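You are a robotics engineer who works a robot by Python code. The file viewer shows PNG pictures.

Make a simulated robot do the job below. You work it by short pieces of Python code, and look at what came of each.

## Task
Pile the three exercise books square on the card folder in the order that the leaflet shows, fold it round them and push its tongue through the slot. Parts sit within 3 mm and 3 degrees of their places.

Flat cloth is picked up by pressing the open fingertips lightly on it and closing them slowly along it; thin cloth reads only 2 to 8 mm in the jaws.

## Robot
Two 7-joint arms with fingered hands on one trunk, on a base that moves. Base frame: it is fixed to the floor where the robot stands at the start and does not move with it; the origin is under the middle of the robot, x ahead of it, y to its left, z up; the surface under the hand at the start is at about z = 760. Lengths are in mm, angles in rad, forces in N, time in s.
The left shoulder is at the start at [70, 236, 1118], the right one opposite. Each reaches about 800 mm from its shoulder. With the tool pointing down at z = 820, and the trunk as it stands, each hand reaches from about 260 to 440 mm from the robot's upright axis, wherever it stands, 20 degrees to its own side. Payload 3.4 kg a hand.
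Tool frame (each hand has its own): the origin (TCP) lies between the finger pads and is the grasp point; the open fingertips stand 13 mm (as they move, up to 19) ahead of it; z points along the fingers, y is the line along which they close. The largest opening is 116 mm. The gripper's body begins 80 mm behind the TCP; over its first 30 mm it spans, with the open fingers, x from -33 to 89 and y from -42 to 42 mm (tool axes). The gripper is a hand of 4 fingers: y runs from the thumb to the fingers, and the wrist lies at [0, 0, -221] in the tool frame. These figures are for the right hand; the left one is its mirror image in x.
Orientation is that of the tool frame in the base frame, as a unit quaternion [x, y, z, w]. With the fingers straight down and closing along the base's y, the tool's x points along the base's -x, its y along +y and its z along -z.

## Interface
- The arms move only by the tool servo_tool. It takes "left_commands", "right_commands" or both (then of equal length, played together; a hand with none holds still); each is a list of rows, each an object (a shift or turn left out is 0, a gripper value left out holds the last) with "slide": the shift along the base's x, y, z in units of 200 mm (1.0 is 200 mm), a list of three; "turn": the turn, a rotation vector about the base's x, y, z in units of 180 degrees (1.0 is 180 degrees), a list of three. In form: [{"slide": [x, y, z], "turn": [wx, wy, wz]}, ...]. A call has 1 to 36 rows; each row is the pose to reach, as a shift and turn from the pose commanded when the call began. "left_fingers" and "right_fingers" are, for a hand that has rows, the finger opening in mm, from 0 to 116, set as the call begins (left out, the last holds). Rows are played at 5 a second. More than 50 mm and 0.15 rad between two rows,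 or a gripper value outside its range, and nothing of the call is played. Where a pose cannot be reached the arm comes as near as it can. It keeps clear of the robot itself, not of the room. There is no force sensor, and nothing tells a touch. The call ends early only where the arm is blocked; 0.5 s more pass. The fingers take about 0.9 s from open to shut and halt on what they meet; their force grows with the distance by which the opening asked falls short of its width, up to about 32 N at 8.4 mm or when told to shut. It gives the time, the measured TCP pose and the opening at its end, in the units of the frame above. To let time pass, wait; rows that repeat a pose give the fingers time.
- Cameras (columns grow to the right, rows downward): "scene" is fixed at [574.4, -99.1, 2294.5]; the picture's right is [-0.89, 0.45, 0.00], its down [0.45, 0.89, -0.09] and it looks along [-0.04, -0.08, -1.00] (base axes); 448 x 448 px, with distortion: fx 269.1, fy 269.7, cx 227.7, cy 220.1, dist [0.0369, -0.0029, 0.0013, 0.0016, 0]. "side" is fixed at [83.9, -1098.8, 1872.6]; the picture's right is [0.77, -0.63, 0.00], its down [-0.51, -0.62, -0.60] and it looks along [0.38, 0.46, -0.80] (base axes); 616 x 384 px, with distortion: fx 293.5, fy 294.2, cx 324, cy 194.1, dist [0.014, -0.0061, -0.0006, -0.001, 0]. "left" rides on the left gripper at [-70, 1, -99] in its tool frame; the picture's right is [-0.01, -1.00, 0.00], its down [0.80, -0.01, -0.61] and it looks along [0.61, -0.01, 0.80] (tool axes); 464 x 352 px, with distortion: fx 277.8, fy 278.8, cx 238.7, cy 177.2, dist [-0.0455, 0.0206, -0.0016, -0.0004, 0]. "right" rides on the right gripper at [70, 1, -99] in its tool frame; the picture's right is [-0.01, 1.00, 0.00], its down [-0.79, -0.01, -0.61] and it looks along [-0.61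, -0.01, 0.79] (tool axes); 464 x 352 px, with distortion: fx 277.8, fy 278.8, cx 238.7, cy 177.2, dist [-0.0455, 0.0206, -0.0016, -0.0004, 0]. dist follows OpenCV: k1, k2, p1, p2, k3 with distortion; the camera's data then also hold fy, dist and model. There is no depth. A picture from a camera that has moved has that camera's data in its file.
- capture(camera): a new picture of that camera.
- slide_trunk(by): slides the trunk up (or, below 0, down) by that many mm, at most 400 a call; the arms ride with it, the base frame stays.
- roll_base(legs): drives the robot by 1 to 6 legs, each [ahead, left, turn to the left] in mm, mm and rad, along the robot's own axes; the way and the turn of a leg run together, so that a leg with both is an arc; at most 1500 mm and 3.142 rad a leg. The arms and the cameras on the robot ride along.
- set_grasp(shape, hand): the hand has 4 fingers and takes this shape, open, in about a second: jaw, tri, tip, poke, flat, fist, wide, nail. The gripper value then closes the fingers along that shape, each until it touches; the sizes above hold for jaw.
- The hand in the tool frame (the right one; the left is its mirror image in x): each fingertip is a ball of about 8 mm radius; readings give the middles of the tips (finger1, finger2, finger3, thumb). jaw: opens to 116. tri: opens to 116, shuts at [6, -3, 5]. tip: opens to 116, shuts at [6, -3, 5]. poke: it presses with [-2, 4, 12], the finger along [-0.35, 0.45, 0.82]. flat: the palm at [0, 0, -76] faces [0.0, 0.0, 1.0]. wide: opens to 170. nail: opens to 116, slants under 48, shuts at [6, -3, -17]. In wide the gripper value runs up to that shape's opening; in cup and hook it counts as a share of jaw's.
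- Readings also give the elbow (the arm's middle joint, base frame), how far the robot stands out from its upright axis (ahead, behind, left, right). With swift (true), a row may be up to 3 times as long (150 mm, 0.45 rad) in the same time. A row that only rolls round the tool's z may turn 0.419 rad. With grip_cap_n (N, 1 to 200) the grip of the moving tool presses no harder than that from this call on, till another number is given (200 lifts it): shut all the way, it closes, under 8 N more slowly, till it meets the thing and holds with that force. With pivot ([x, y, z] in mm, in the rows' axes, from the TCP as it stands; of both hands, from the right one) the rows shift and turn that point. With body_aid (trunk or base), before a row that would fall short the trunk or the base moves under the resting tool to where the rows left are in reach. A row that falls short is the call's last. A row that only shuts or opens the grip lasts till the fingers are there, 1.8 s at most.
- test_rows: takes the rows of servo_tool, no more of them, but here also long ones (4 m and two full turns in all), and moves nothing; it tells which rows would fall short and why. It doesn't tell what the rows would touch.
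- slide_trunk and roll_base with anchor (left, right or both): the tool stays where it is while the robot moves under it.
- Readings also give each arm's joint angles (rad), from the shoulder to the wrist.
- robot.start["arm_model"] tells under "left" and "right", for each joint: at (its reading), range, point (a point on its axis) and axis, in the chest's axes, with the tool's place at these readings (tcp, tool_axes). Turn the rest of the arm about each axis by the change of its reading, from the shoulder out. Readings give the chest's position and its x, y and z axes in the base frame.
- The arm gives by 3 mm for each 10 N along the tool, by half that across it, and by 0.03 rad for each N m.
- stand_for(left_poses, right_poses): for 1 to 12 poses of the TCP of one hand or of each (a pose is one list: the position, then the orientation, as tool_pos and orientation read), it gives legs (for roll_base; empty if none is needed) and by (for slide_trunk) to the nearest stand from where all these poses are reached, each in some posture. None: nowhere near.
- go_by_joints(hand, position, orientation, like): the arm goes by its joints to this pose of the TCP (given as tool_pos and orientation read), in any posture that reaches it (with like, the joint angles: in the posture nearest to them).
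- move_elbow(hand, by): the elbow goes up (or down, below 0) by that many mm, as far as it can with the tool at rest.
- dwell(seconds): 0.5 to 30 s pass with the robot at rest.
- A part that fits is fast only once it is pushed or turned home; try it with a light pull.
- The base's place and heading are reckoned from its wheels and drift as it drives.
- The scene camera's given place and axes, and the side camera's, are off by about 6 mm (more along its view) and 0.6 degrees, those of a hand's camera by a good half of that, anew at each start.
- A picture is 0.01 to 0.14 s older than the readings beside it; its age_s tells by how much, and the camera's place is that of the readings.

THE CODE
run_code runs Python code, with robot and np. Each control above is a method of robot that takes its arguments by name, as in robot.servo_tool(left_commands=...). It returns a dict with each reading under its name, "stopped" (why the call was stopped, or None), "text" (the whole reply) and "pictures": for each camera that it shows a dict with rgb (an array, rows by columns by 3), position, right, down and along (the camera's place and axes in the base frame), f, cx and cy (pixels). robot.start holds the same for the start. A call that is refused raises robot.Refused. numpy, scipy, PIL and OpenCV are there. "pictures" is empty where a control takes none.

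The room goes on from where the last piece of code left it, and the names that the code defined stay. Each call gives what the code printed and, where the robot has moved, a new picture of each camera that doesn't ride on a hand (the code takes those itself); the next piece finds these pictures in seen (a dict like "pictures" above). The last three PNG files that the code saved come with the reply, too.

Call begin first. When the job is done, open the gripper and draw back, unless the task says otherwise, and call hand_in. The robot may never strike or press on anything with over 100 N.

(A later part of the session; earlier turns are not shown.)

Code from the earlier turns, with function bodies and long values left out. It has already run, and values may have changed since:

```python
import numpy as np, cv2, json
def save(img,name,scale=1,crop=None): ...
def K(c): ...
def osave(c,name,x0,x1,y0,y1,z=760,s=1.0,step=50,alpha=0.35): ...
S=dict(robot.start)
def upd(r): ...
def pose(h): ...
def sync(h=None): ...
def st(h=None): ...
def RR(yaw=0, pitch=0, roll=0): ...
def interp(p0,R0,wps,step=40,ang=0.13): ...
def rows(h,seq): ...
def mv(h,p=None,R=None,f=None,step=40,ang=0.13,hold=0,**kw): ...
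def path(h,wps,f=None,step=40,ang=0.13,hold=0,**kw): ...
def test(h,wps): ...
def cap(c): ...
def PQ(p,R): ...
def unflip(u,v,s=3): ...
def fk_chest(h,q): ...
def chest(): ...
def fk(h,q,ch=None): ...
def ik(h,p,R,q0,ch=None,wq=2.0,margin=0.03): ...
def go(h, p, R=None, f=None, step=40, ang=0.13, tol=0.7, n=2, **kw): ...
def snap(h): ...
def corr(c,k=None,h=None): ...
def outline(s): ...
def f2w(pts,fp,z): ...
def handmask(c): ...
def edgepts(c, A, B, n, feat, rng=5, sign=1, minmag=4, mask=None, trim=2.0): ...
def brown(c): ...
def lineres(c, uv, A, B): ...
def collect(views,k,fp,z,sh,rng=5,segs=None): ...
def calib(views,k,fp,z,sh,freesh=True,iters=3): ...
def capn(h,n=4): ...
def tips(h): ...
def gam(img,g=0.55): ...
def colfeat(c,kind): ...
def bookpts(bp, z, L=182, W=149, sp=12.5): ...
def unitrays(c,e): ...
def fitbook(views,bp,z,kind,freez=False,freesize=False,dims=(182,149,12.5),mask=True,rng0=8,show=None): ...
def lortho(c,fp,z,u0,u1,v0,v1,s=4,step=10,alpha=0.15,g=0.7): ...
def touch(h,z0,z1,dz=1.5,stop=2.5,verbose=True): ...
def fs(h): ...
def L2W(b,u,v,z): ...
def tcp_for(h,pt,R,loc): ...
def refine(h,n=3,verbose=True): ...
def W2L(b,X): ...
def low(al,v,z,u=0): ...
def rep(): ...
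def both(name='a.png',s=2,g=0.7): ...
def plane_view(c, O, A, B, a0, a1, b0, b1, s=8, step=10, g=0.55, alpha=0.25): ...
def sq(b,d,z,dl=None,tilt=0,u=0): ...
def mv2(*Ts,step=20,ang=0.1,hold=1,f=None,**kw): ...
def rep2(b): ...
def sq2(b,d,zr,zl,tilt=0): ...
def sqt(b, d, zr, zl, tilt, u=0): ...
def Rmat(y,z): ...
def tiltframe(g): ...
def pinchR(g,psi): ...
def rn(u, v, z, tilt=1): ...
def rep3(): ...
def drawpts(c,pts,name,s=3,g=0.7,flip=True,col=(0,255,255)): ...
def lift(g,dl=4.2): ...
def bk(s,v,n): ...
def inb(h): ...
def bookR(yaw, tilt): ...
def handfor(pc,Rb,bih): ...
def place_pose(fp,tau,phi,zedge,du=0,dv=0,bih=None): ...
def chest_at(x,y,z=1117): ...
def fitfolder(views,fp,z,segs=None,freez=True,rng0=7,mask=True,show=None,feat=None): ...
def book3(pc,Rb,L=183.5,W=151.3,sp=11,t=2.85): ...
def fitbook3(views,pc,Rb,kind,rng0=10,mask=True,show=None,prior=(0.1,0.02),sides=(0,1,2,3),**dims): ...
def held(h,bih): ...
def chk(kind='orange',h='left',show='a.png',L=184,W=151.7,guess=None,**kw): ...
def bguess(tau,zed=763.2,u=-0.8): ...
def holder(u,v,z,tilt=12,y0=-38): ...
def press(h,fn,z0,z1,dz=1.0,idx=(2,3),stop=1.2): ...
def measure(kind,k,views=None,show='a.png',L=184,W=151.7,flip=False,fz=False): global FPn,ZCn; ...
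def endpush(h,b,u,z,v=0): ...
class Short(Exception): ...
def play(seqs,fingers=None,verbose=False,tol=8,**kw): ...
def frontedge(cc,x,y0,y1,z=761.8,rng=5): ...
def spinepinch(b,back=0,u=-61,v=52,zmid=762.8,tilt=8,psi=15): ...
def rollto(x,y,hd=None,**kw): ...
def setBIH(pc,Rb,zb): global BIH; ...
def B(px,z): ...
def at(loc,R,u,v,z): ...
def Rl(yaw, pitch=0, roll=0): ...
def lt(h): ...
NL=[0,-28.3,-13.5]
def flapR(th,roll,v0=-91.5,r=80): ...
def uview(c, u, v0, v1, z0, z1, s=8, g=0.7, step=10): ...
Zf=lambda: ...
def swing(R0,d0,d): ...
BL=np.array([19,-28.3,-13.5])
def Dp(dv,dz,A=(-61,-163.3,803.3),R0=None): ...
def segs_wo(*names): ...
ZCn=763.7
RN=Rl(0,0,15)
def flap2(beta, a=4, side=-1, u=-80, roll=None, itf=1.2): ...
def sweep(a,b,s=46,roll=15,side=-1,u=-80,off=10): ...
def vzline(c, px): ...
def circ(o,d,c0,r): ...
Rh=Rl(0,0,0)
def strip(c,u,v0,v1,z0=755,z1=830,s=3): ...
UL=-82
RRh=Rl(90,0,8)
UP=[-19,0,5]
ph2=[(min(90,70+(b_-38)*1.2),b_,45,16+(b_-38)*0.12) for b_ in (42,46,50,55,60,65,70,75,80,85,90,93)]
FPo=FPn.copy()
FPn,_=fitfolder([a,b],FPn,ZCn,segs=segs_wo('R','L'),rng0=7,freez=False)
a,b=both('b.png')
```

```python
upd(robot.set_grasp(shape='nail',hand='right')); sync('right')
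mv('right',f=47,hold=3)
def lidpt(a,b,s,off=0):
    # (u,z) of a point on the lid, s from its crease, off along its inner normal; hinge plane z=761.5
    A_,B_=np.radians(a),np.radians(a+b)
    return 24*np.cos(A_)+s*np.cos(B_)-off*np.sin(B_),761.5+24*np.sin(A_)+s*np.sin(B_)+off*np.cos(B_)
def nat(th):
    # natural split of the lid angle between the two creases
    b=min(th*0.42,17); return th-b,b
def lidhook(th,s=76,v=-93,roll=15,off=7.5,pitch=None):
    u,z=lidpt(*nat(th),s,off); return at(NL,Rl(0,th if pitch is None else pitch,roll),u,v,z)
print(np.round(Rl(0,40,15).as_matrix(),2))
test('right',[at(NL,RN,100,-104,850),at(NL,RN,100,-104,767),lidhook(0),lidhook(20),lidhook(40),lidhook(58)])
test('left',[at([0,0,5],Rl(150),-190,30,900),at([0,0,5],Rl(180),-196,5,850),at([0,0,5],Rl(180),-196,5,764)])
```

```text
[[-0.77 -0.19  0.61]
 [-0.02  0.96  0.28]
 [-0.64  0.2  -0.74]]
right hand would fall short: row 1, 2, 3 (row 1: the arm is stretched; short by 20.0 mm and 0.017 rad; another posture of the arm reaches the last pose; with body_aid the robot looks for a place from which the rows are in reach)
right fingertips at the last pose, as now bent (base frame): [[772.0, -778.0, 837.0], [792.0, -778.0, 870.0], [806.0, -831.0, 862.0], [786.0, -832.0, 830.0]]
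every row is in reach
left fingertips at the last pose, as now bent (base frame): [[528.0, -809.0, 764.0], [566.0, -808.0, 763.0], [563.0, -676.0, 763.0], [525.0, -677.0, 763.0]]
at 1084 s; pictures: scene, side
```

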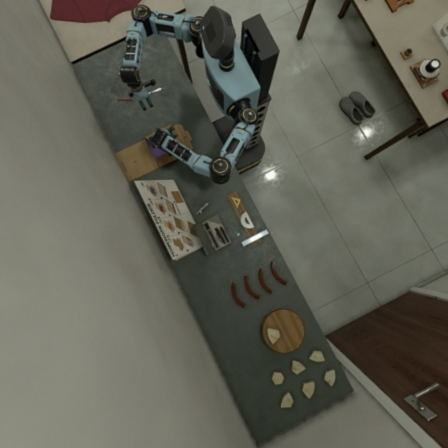

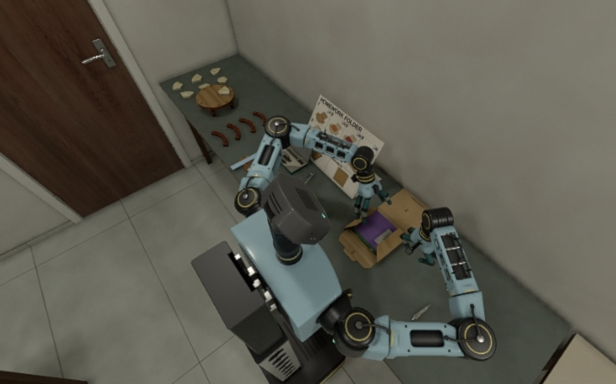

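```python
path('left',[at([0,0,5],Rl(150),-170,40,920),at([0,0,0],Rl(175,10),-200,50,900)],step=25,ang=0.12)
r=upd(robot.roll_base(legs=[[8.0,0.0,0.17]],anchor='both')); print(r.get('stopped')); sync('left'); sync('right')
mv('right',*at([0,0,0],Rl(10,0),20,-130,880),f=116,step=25,hold=3)
a,b=both('b.png')
FPo=FPn.copy()
for c in (a,b): fitfolder([c],FPn,ZCn,segs=segs_wo('R','L'),rng0=8,freez=False)
FPn,_=fitfolder([a,b],FPn,ZCn,segs=segs_wo('R','L'),rng0=8,freez=False,show='a.png')
print(W2L(FPo,[[FPn[0],FPn[1],0]])); fy=np.degrees(FPn[2]); RN=Rl(0,0,15)
test('right',[at(NL,RN,105,-104,850),at(NL,RN,105,-104,767),lidhook(0,81),lidhook(20,81),lidhook(40,81),lidhook(58,81)])
test('left',[at([0,0,5],Rl(180),-196,5,850),at([0,0,5],Rl(180),-196,5,764)])
st()
```

```text
None
folder [ 743.06 -744.26] yaw 1.16 z 763.7 n 115 med 0.14
folder [ 742.69 -743.2 ] yaw 1.47 z 763.7 n 59 med 0.07
folder [ 742.86 -743.6 ] yaw 1.36 z 763.7 n 173 med 0.41
[[ 1.08 -2.79  0.  ]]
every row is in reach
right fingertips at the last pose, as now bent (base frame): [[783.0, -740.0, 838.0], [803.0, -739.0, 870.0], [834.0, -866.0, 853.0], [815.0, -866.0, 820.0]]
every row is in reach
left fingertips at the last pose, as now bent (base frame): [[530.0, -809.0, 765.0], [568.0, -808.0, 764.0], [564.0, -676.0, 765.0], [526.0, -677.0, 764.0]]
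left [ 541.1 -700.   898. ] x [ 0.98 -0.07  0.17] y [-0.07 -1.   -0.01] z [ 0.17  0.   -0.99] w 115.5 q [ 2.19  0.3  -2.04  2.17  1.76 -1.05 -0.1 ] el [ 438.2 -441.2 1255.5]
right [ 765.8 -872.   880.2] x [-0.98 -0.2   0.  ] y [-0.2   0.98  0.  ] z [-0. -0. -1.] w 114.9 q [ 1.4   0.68 -1.35  1.48  1.43 -1.67 -0.81] el [  565.3 -1105.1  1080.7]
t 1091.5 base [201.6, -779.3, 0.19] chest [205.8, -780.2, 1111.2] out [587.0, 263.0, 362.0, 459.0]
at 1092 s; pictures: scene, side, b.png, a.png
```

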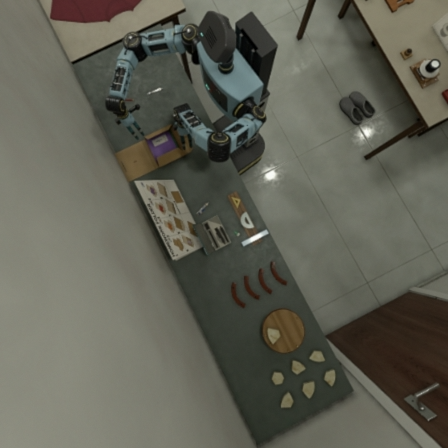

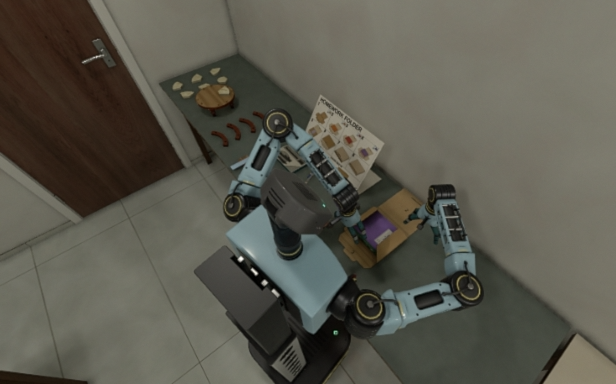

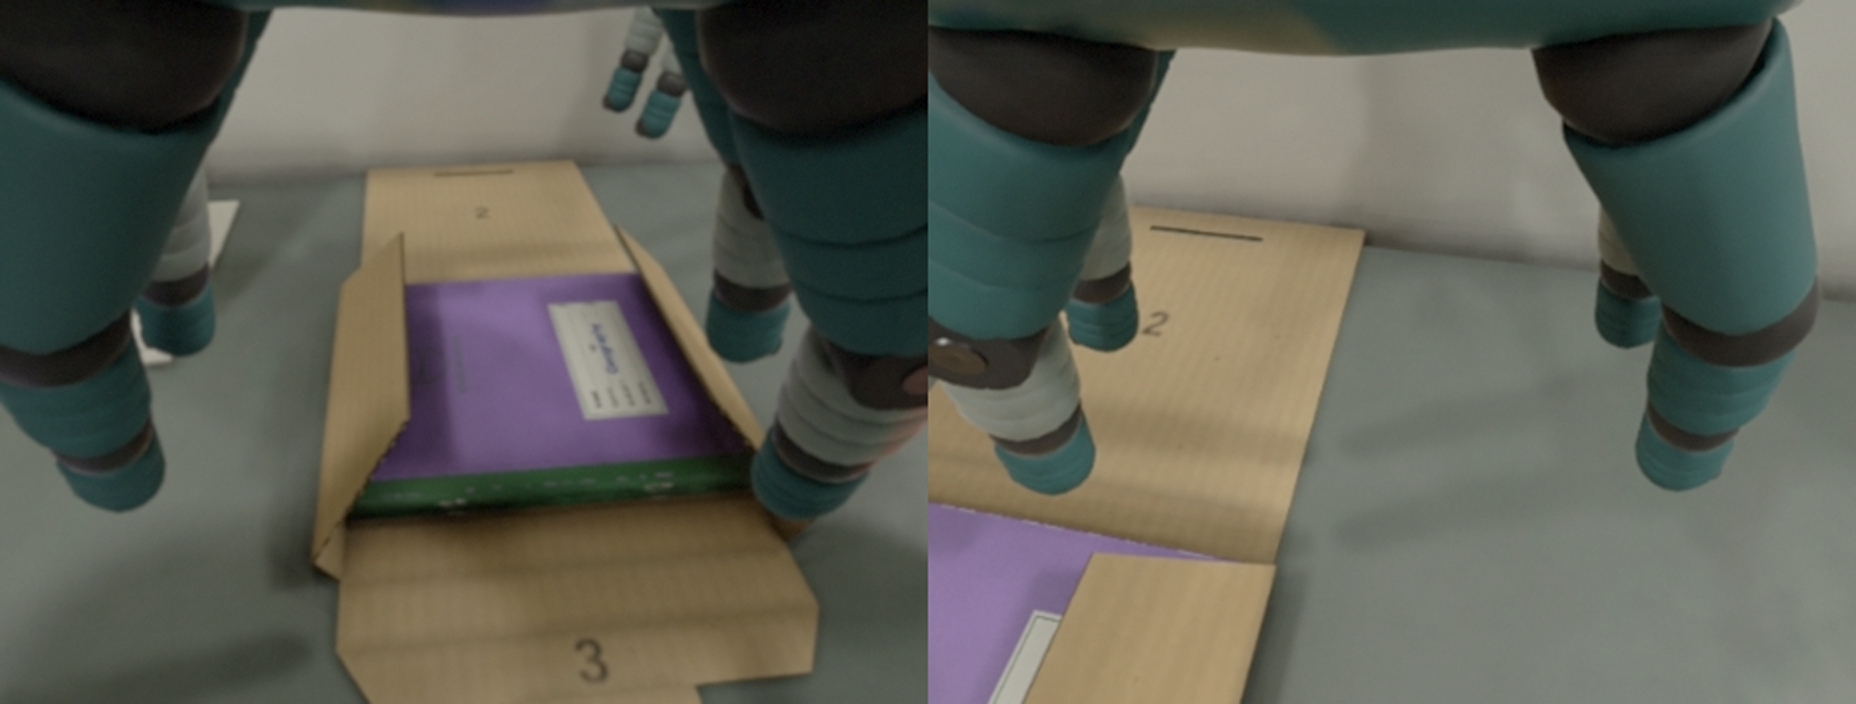

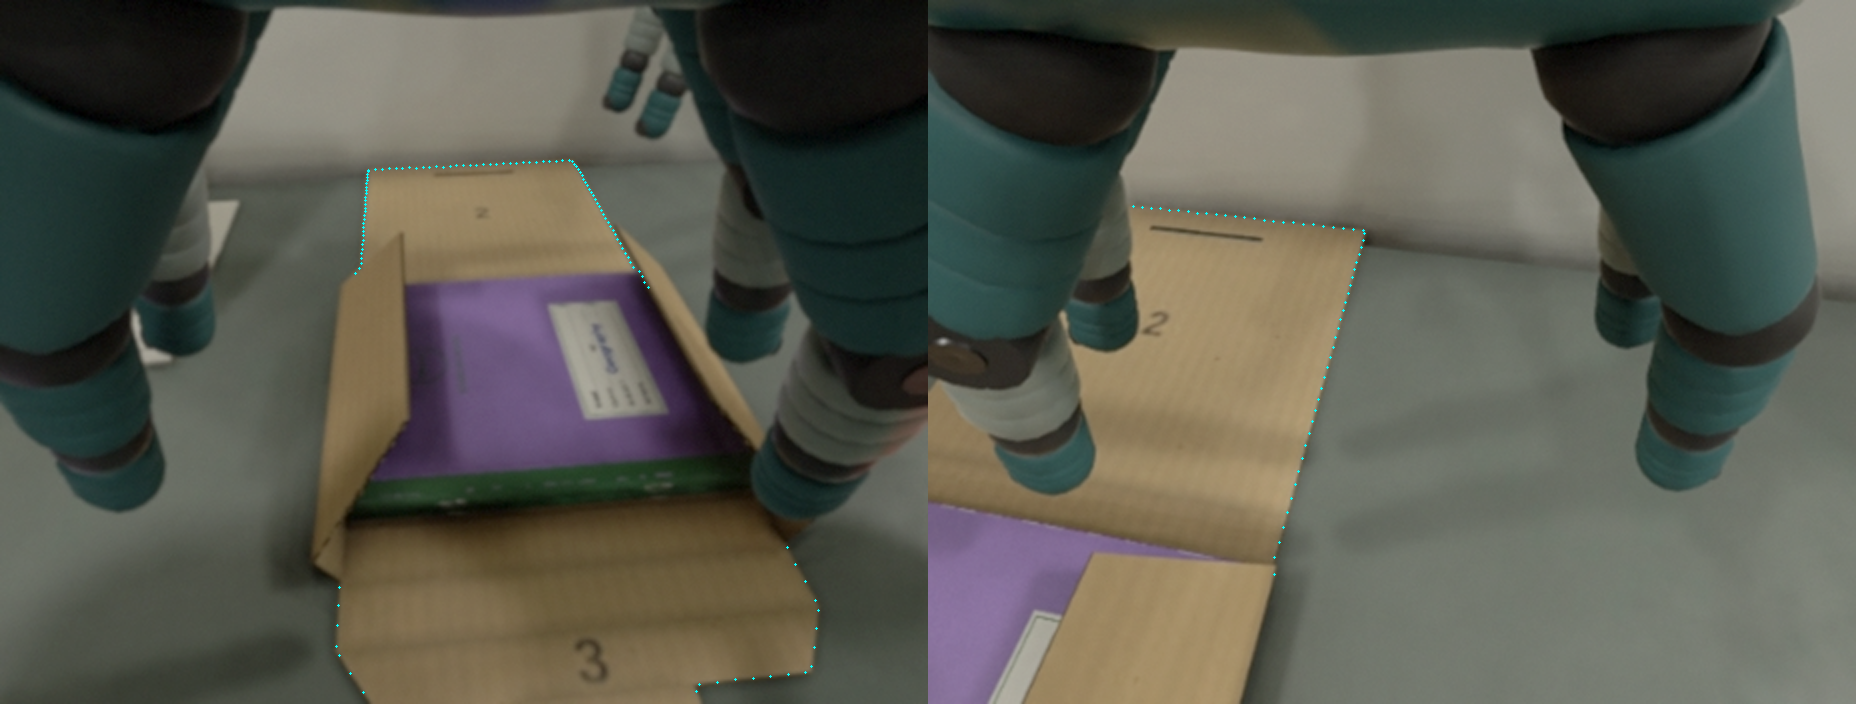

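```python
FPn=np.array([742.7,-743.3,np.radians(1.45)]); fy=np.degrees(FPn[2]); RN=Rl(0,0,15)
mv('left',*at([0,0,5],Rl(180),-198,0,870),step=25)
mv('left',*at([0,0,5],Rl(180),-198,0,780),step=15,hold=1); refine('left')
for z in (772,768,764):
    mv('left',*at([0,0,5],Rl(180),-198,0,z),step=3,hold=2); lt('left')
mv('right',*at(NL,RN,105,-106,840),f=47,step=20,hold=3)
mv('right',*at(NL,RN,105,-105,779),step=12,hold=1); refine('right')
for z in (772,770,768.5,767):
    mv('right',*at(NL,RN,105,-104,z),step=3,hold=2); lt('right')
a,b=both('a.png')
```

```text
offset [0.14 1.64 0.87] sd [0.14 0.12 0.33] rot [-0.    0.11  0.  ]
left tips(u,v,z) [[-215.3, -66.7, 771.2], [-177.6, -66.2, 771.3], [-177.9, 65.6, 770.4], [-215.4, 64.8, 770.5]] w 115.5 err [ 1.2 -0.9 -1.1]
left tips(u,v,z) [[-214.5, -65.6, 769.0], [-176.8, -65.1, 769.0], [-177.2, 66.7, 768.4], [-214.7, 65.9, 768.6]] w 115.5 err [1.9 0.2 0.8]
left tips(u,v,z) [[-216.8, -69.3, 766.5], [-178.9, -67.1, 767.5], [-178.4, 64.9, 767.6], [-216.2, 65.2, 767.4]] w 115.2 err [ 0.7 -0.8  2.7]
offset [ 2.22 -0.14  0.68] sd [0.05 0.05 0.19] rot [-0.3   0.16 -0.04]
right tips(u,v,z) [[85.6, -50.0, 788.5], [124.1, -48.9, 787.8], [123.9, -103.8, 773.2], [86.2, -103.8, 773.3]] w 46.6 err [ 0.2 -0.   0.8]
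right tips(u,v,z) [[84.0, -49.5, 786.6], [122.5, -48.4, 785.9], [122.3, -103.3, 771.3], [84.6, -103.3, 771.4]] w 46.6 err [-1.4  0.5  0.9]
right tips(u,v,z) [[84.8, -49.0, 784.0], [123.3, -47.9, 783.3], [123.0, -102.8, 768.7], [85.3, -102.8, 768.8]] w 46.6 err [-0.7  1.  -0.2]
right tips(u,v,z) [[84.6, -49.7, 784.4], [123.1, -48.6, 783.7], [122.9, -103.5, 769.1], [85.2, -103.5, 769.2]] w 46.5 err [-0.8  0.3  1.7]
at 1111 s; pictures: scene, side, a.png
```

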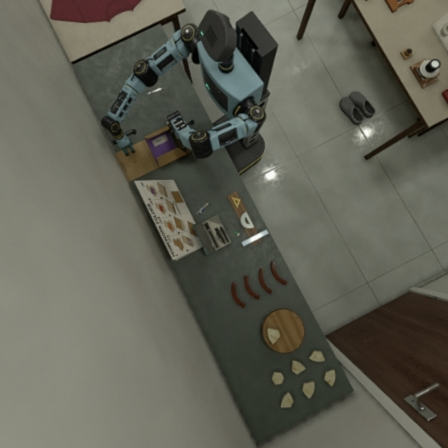

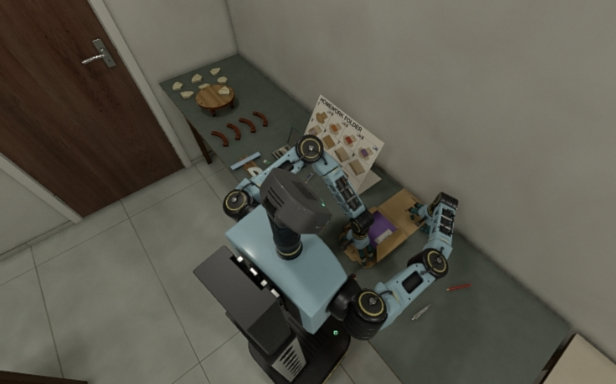

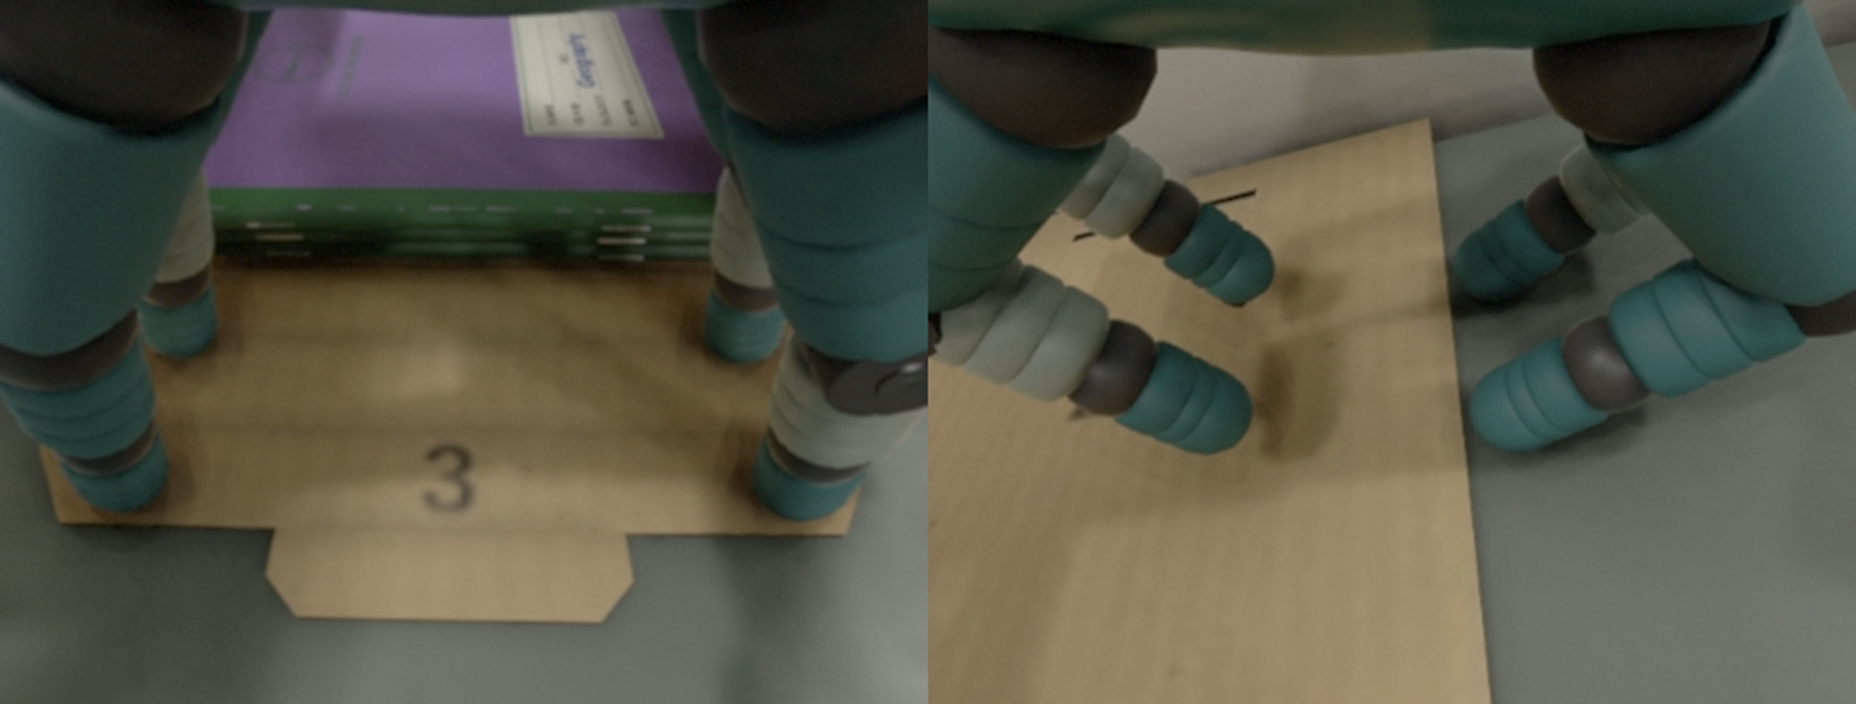

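```python
mv('left',*at([0,0,5],Rl(180),-198,0,762.5),step=3,hold=1); lt('left')
for v in (-100,-96.5,-94.3,-92.5):
    mv('right',*at(NL,RN,105,v,767.3),step=2,hold=2); print(v,end=' '); lt('right')
wps=[lidhook(th,81,-92.4) for th in (0.7,1.5,2.5,3.5,5,6.5,8)]
play({'right':wps+[wps[-1]]*2}); lt('right')
a,b=both('a.png')
```

```text
left tips(u,v,z) [[-217.2, -66.5, 768.0], [-179.2, -67.1, 765.9], [-177.9, 65.3, 765.9], [-215.5, 65.3, 767.8]] w 114.7 err [ 0.3 -1.2  3.7]
-100 right tips(u,v,z) [[85.1, -46.6, 784.7], [123.6, -45.6, 784.1], [123.8, -101.2, 768.8], [85.3, -101.8, 769.2]] w 47.4 err [-0.3 -0.7  1.8]
-96.5 right tips(u,v,z) [[84.4, -42.6, 784.1], [122.9, -41.6, 783.3], [122.7, -96.9, 769.6], [84.3, -95.8, 768.5]] w 46.9 err [-1.1 -0.2  1.1]
-94.3 right tips(u,v,z) [[84.7, -40.5, 784.3], [123.2, -39.6, 783.6], [123.0, -94.9, 770.0], [84.7, -93.8, 768.8]] w 46.8 err [-0.8 -0.4  1.4]
-92.5 right tips(u,v,z) [[83.9, -40.6, 783.1], [122.4, -39.5, 782.4], [122.3, -94.9, 768.8], [85.0, -96.0, 767.7]] w 47.1 err [-1.5 -2.2  0.2]
right tips(u,v,z) [[82.0, -37.8, 796.3], [120.3, -36.6, 800.9], [122.3, -91.8, 786.8], [84.4, -91.0, 780.3]] w 45.8 err [0.5 0.8 1.1]
at 1120 s; pictures: scene, side, a.png
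```

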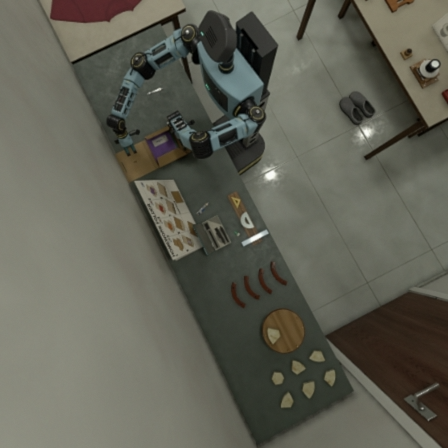

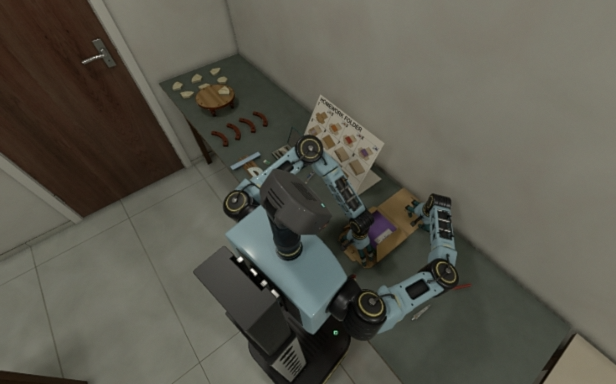

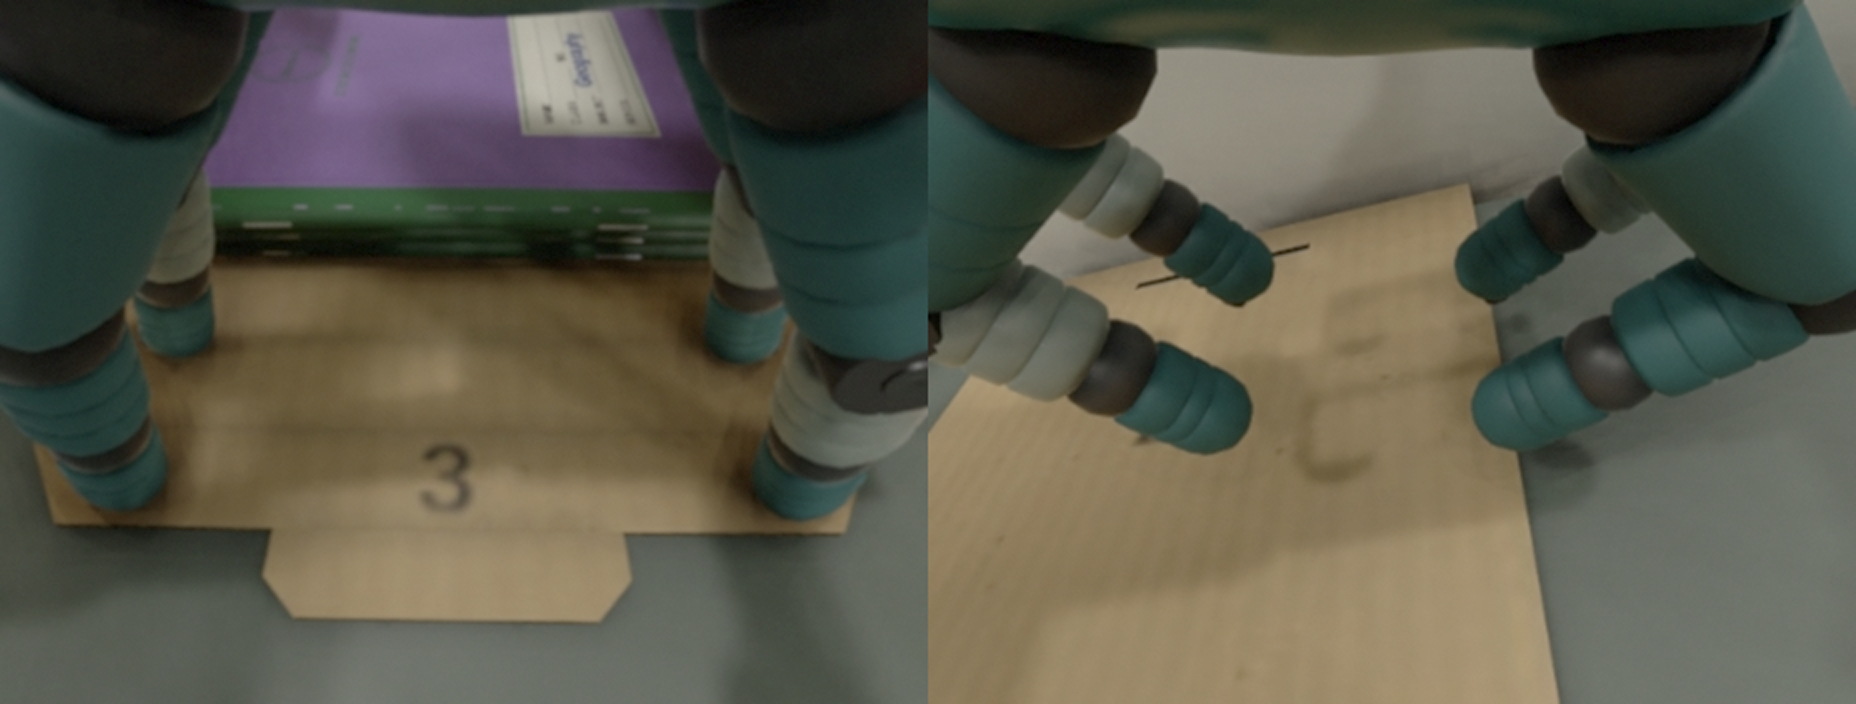

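```python
mv('left',*at([0,0,5],Rl(180),-198,0,775),step=3)
mv('left',*at([0,0,5],Rl(180),-205,0,800),step=10)
mv('right',*at(BL,RN,40,-102,795),step=12,hold=1)
mv('right',*at(BL,RN,16,-101,778),step=6,hold=2); lt('right')
a,b=both('b.png')
mv('right',*at(BL,RN,9,-101,777),step=2,hold=1)
mv('right',*at(BL,RN,1,-101,777),step=1.5,hold=2); lt('right')
mv('right',*at(BL,RN,20,-101,780),step=4)
mv('right',*at(BL,RN,30,-110,840),step=20)
mv('right',*at([0,0,0],Rl(10,0),20,-130,880),f=116,step=25,hold=3)
a,b=snap('left'),snap('right')
FPo=FPn.copy()
for c in (a,b): fitfolder([c],FPn,ZCn,segs=segs_wo('R','L'),rng0=12,freez=False)
FPn,_=fitfolder([a,b],FPn,ZCn,segs=segs_wo('R','L'),rng0=12,freez=False,show='a.png')
print(W2L(FPo,[[FPn[0],FPn[1],0]])); fy=np.degrees(FPn[2]); RN=Rl(0,0,15)
```

```text
right tips(u,v,z) [[15.6, -46.4, 795.5], [54.1, -45.4, 794.9], [54.0, -100.7, 780.9], [15.6, -99.7, 779.7]] w 45.8 err [0.1 0.6 1.8]
right tips(u,v,z) [[-1.1, -46.4, 792.4], [37.4, -45.4, 791.6], [37.4, -100.6, 777.6], [-1.0, -99.8, 776.6]] w 46.7 err [-1.6  0.5 -0.4]
folder [ 740.9  -741.87] yaw 0.47 z 763.7 n 46 med 0.19
folder [ 740.49 -741.18] yaw 0.86 z 763.7 n 59 med 0.07
folder [ 740.85 -740.98] yaw 0.7 z 763.7 n 103 med 0.17
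[[-1.79  2.37  0.  ]]
at 1133 s; pictures: scene, side, b.png, a.png
```

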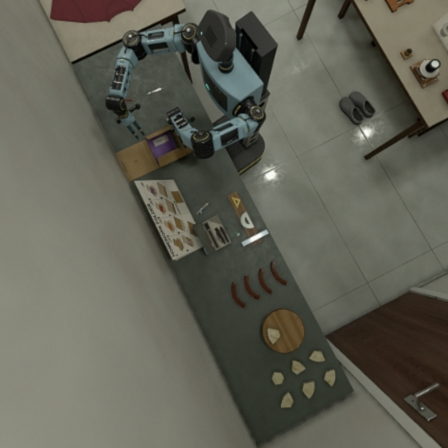

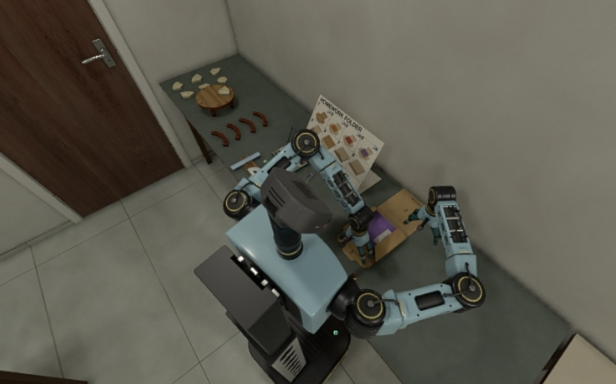

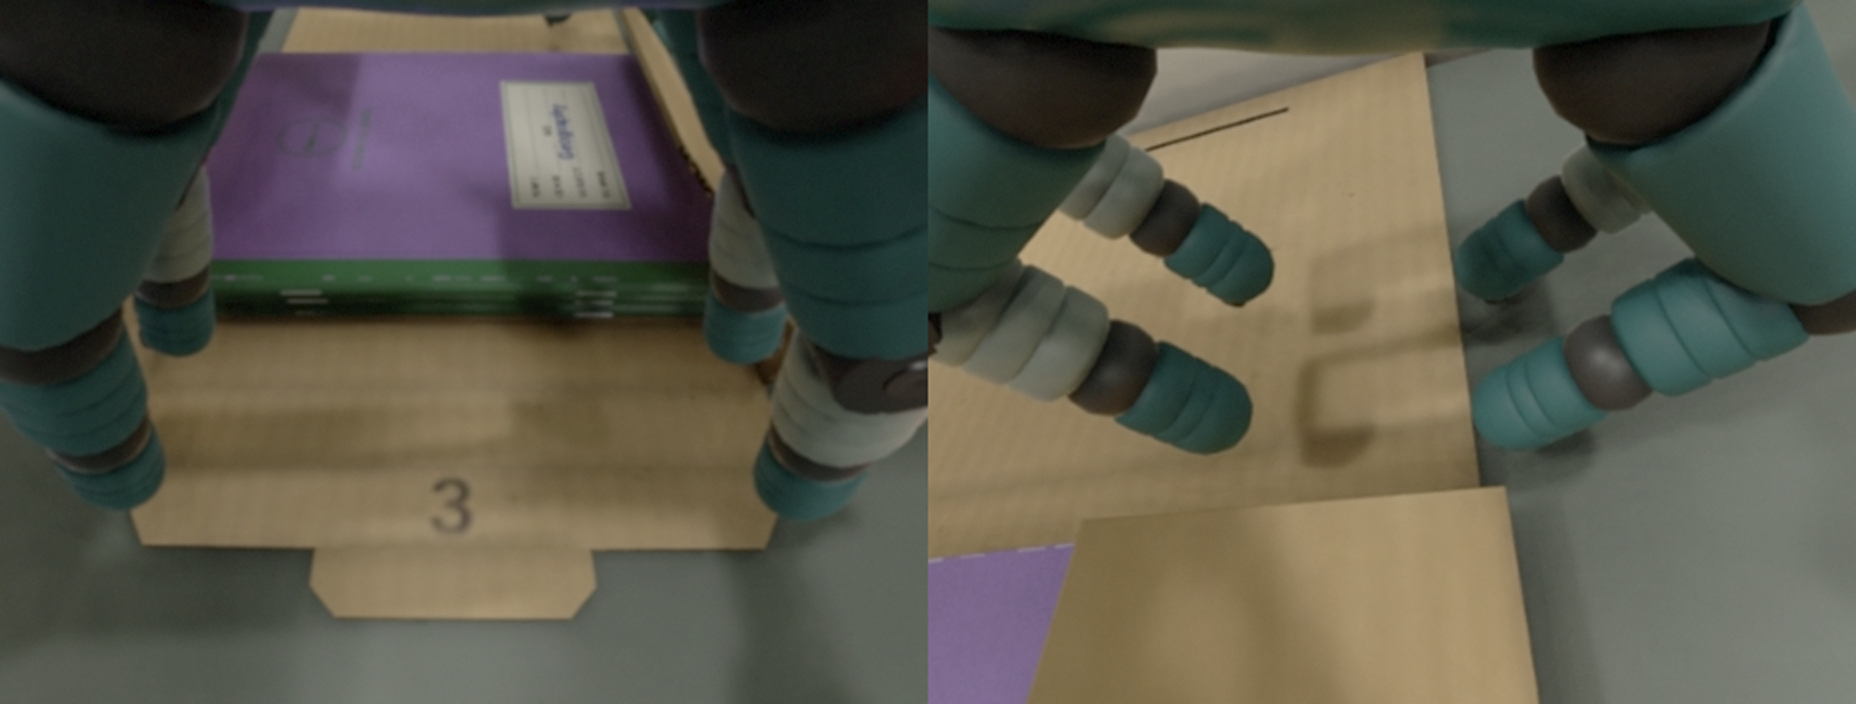

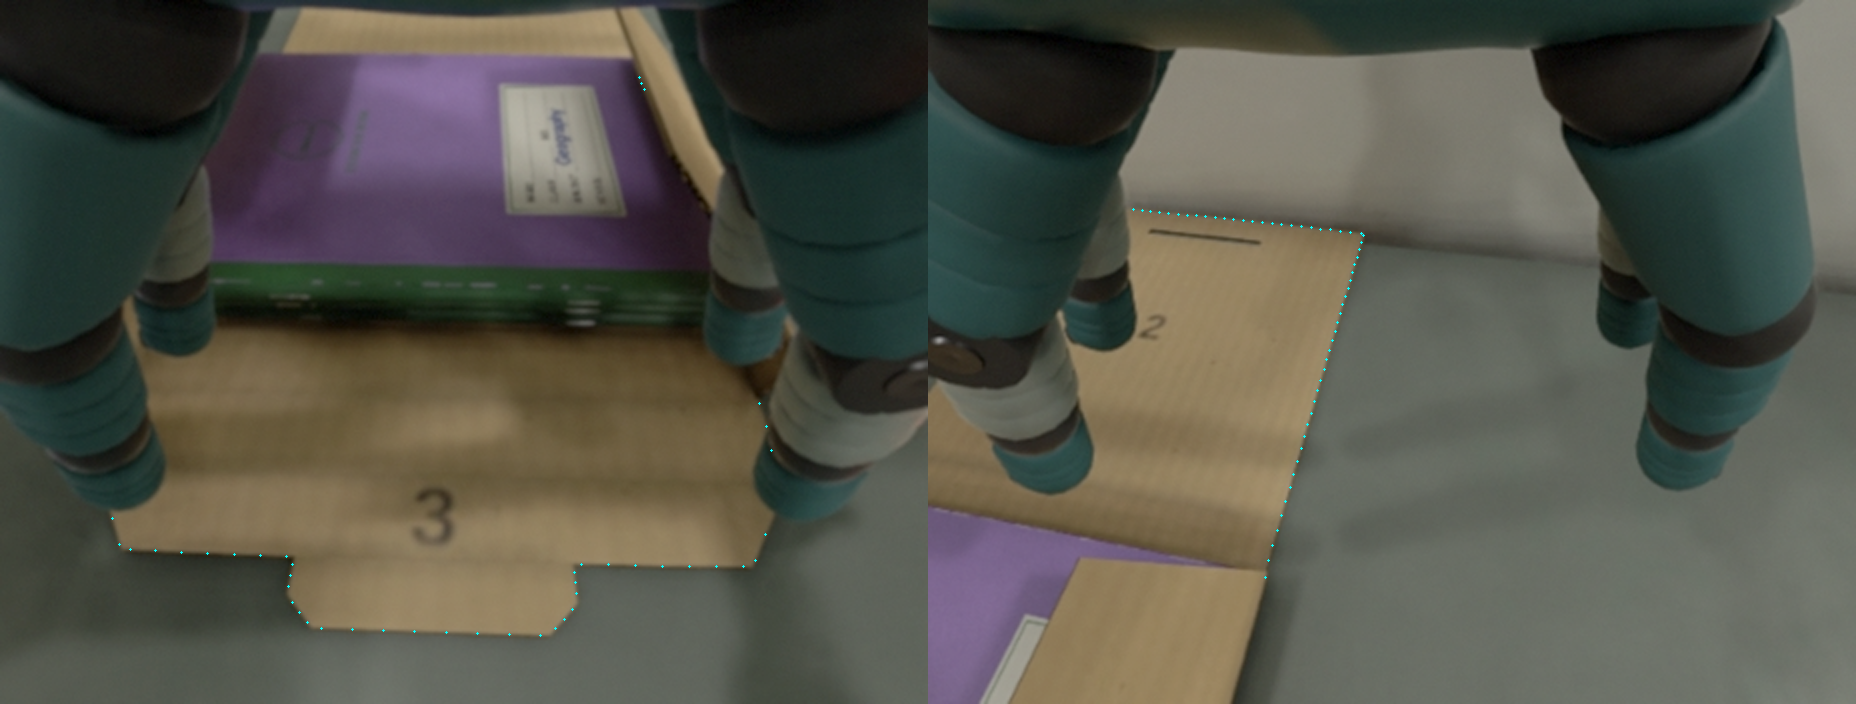

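```python
FPn=np.array([740.6,-741.1,np.radians(0.8)]); fy=np.degrees(FPn[2]); RN=Rl(0,0,15)
mv('left',*at([0,0,5],Rl(180),-198,0,778),step=10,hold=1)
for z in (770,766,762.5):
    mv('left',*at([0,0,5],Rl(180),-198,0,z),step=3,hold=1)
lt('left')
mv('right',*at(NL,RN,105,-106,840),f=47,step=20,hold=3)
mv('right',*at(NL,RN,105,-105,779),step=12,hold=1); refine('right')
for v,z in ((-104,771),(-103,767.5),(-98,767.3),(-95,767.3),(-92.5,767.3),(-90,767.3)):
    mv('right',*at(NL,RN,105,v,z),step=2,hold=2); print(v,z,end=' '); lt('right')
a,b=both('b.png')
wps=[lidhook(th,81,-89.7+th*0.1,off=7) for th in (0.4,0.8,1.5,2.2,3,4,5,6)]
play({'right':wps+[wps[-1]]*2}); lt('right')
a,b=both('a.png')
```

```text
left tips(u,v,z) [[-216.2, -68.0, 768.7], [-178.9, -67.4, 766.9], [-178.7, 65.5, 768.2], [-216.0, 66.0, 767.7]] w 116.0 err [ 0.3 -1.6  4.7]
offset [-0.53  1.3   0.08] sd [0.   0.   0.19] rot [ 0.4  -0.25  0.21]
-104 771 right tips(u,v,z) [[85.1, -48.9, 786.8], [123.0, -49.1, 786.8], [122.8, -102.7, 772.2], [83.8, -102.1, 772.7]] w 46.0 err [-1.3  0.8  0.9]
-103 767.5 right tips(u,v,z) [[85.4, -49.4, 782.5], [123.3, -49.6, 782.6], [123.2, -103.1, 768.1], [84.2, -102.6, 768.6]] w 45.8 err [-0.9 -0.7  0.2]
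-98 767.3 right tips(u,v,z) [[86.7, -43.6, 783.3], [124.6, -43.9, 783.4], [124.0, -98.7, 768.6], [85.4, -98.9, 768.6]] w 47.3 err [ 0.3 -0.   1.3]
-95 767.3 right tips(u,v,z) [[86.4, -41.6, 782.6], [124.3, -41.8, 782.6], [123.6, -96.4, 768.3], [85.1, -95.1, 769.3]] w 46.7 err [ 0.  -0.9  0.5]
-92.5 767.3 right tips(u,v,z) [[86.4, -41.9, 783.9], [124.3, -42.1, 783.8], [123.4, -96.8, 769.6], [85.7, -97.8, 769.3]] w 46.8 err [-0.1 -3.8  1.8]
-90 767.3 right tips(u,v,z) [[85.9, -38.7, 783.9], [123.8, -38.7, 783.8], [123.2, -93.4, 769.6], [85.5, -92.8, 769.7]] w 46.7 err [-0.4 -3.   1.8]
right tips(u,v,z) [[81.8, -36.5, 790.3], [119.5, -36.6, 794.2], [120.1, -92.4, 778.9], [82.8, -90.4, 775.7]] w 45.8 err [-1.9 -1.6 -1. ]
at 1154 s; pictures: scene, side, b.png, a.png
```

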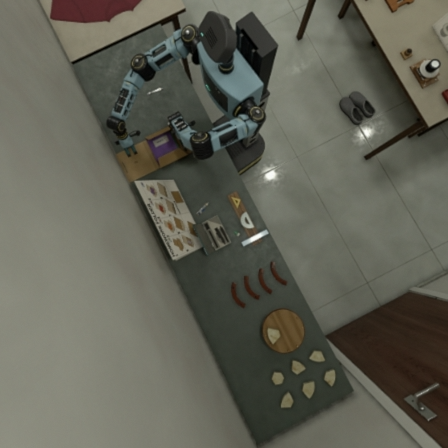

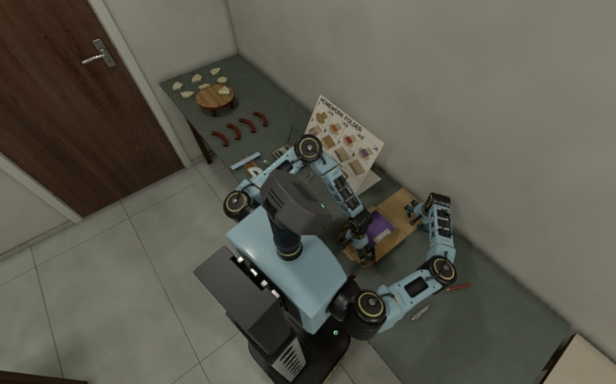

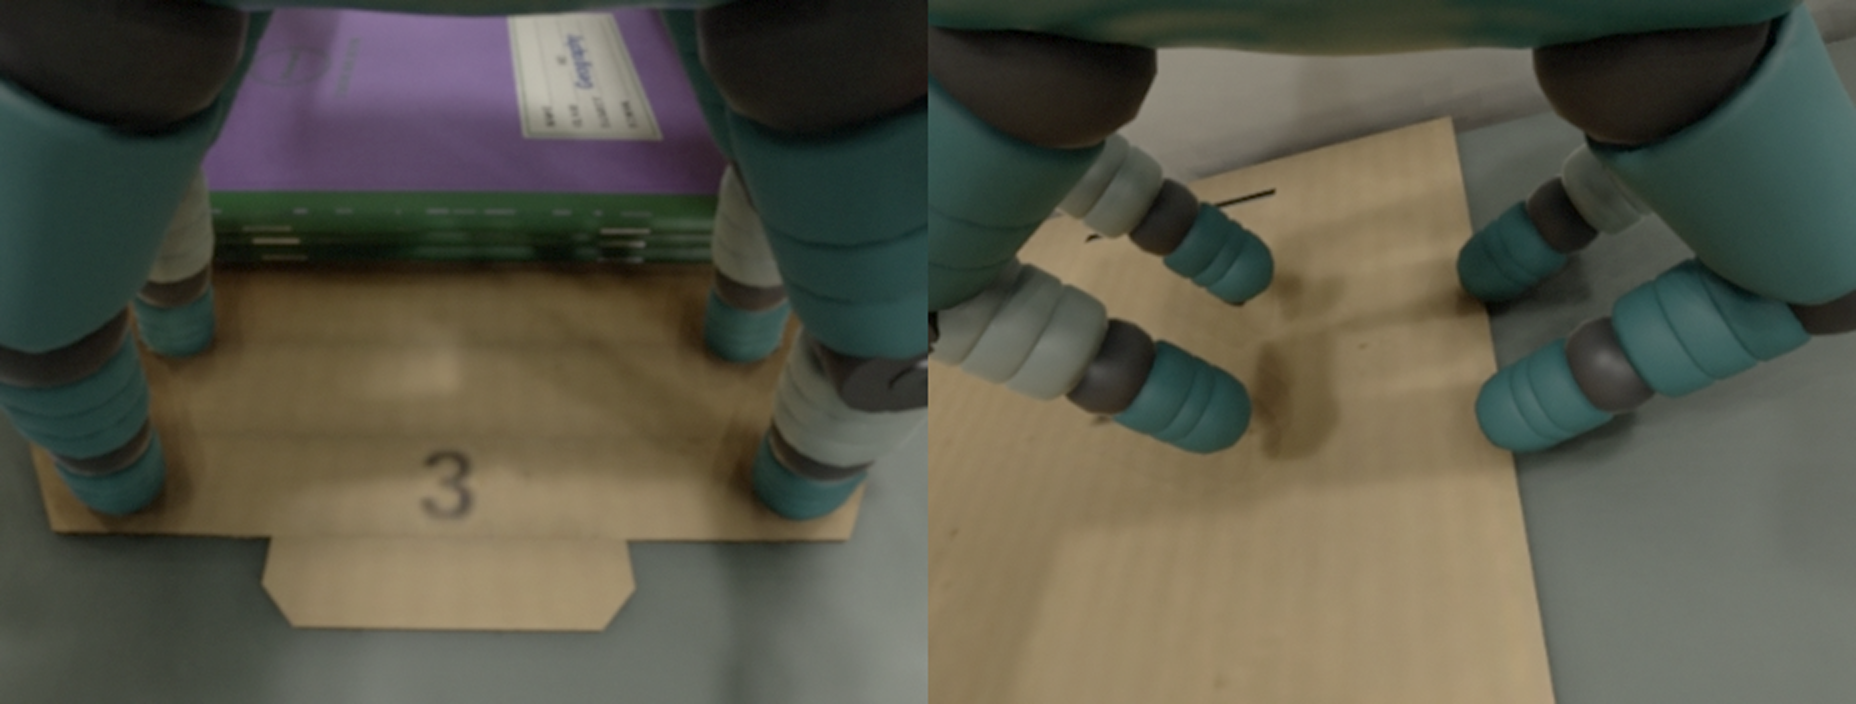

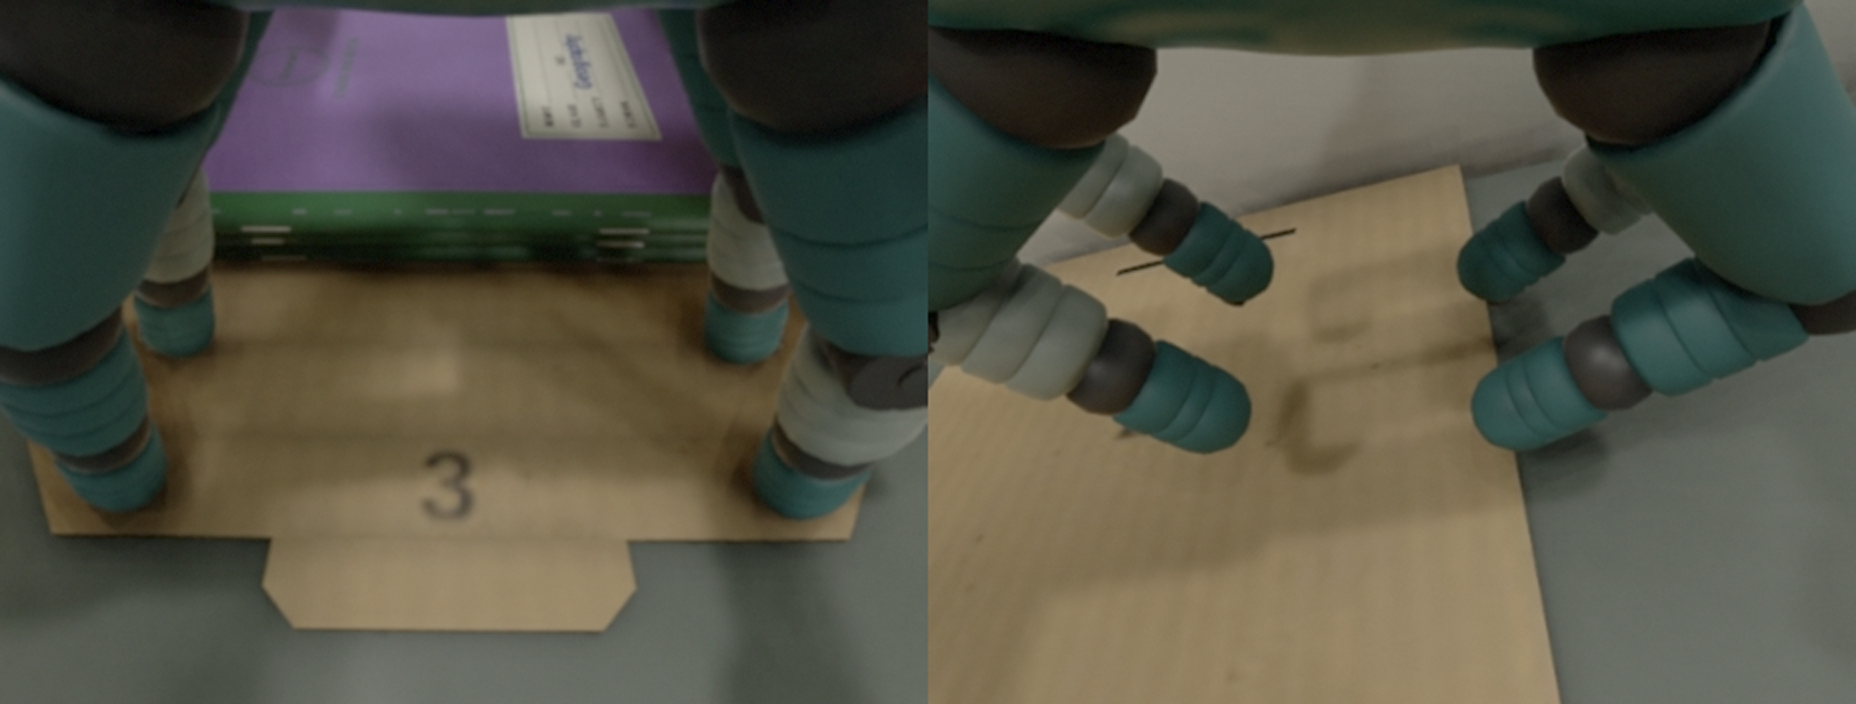

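```python
mv('right',*at(NL,RN,105,-104,785),step=6,hold=2)
mv('left',*at([0,0,5],Rl(180),-198,0,760),step=2,hold=1); lt('left')
b=snap('right')
FPo=FPn.copy()
FPn,_=fitfolder([b],FPn,ZCn,segs=[22,23],rng0=12,freez=False)
print(W2L(FPo,f2w([(105,-93.5)],FPn,0))); 
# keep the old frame for the left hand, shift only to the lid edge
fy=np.degrees(FPn[2]); RN=Rl(0,0,15)
mv('right',*at(NL,RN,105,-104,776),step=4,hold=1); refine('right')
mv('right',*at(NL,RN,105,-103,770),step=2,hold=0)
mv('right',*at(NL,RN,105,-102,767.3),step=2,hold=1); lt('right')
wps=[at(NL,RN,105,v,767.3) for v in (-100,-98,-96.5,-95,-93.5,-92.3,-91.3)]
ths=[0.3,0.7,1.2,1.8,2.5,3.3,4.2,5.2,6.3,7.5,8.8,10.2]
wps+=[lidhook(th,81,-91.3+0.45*(i+1),off=6.5) for i,th in enumerate(ths)]
play({'right':wps+[wps[-1]]}); lt('right')
a,b=both('a.png')
```

```text
left tips(u,v,z) [[-216.0, -67.7, 767.8], [-178.3, -66.8, 766.9], [-178.9, 64.6, 767.9], [-216.7, 64.1, 767.2]] w 115.9 err [ 0.6 -1.7  7.1]
folder [ 738.52 -738.25] yaw 1.68 z 763.7 n 44 med 0.06
[[104.39 -88.99   0.  ]]
offset [0.31 0.27 0.98] sd [0.19 0.19 0.05] rot [-0.3   0.03 -0.18]
right tips(u,v,z) [[85.1, -52.0, 783.0], [123.0, -51.8, 783.1], [123.3, -105.7, 768.0], [84.9, -105.9, 768.2]] w 45.5 err [-1.  -4.   0.7]
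right tips(u,v,z) [[81.2, -36.2, 795.5], [118.4, -36.2, 802.3], [121.3, -90.1, 787.8], [83.4, -90.2, 781.2]] w 45.2 err [-0.  -4.4 -0.5]
at 1166 s; pictures: scene, side, a.png
```

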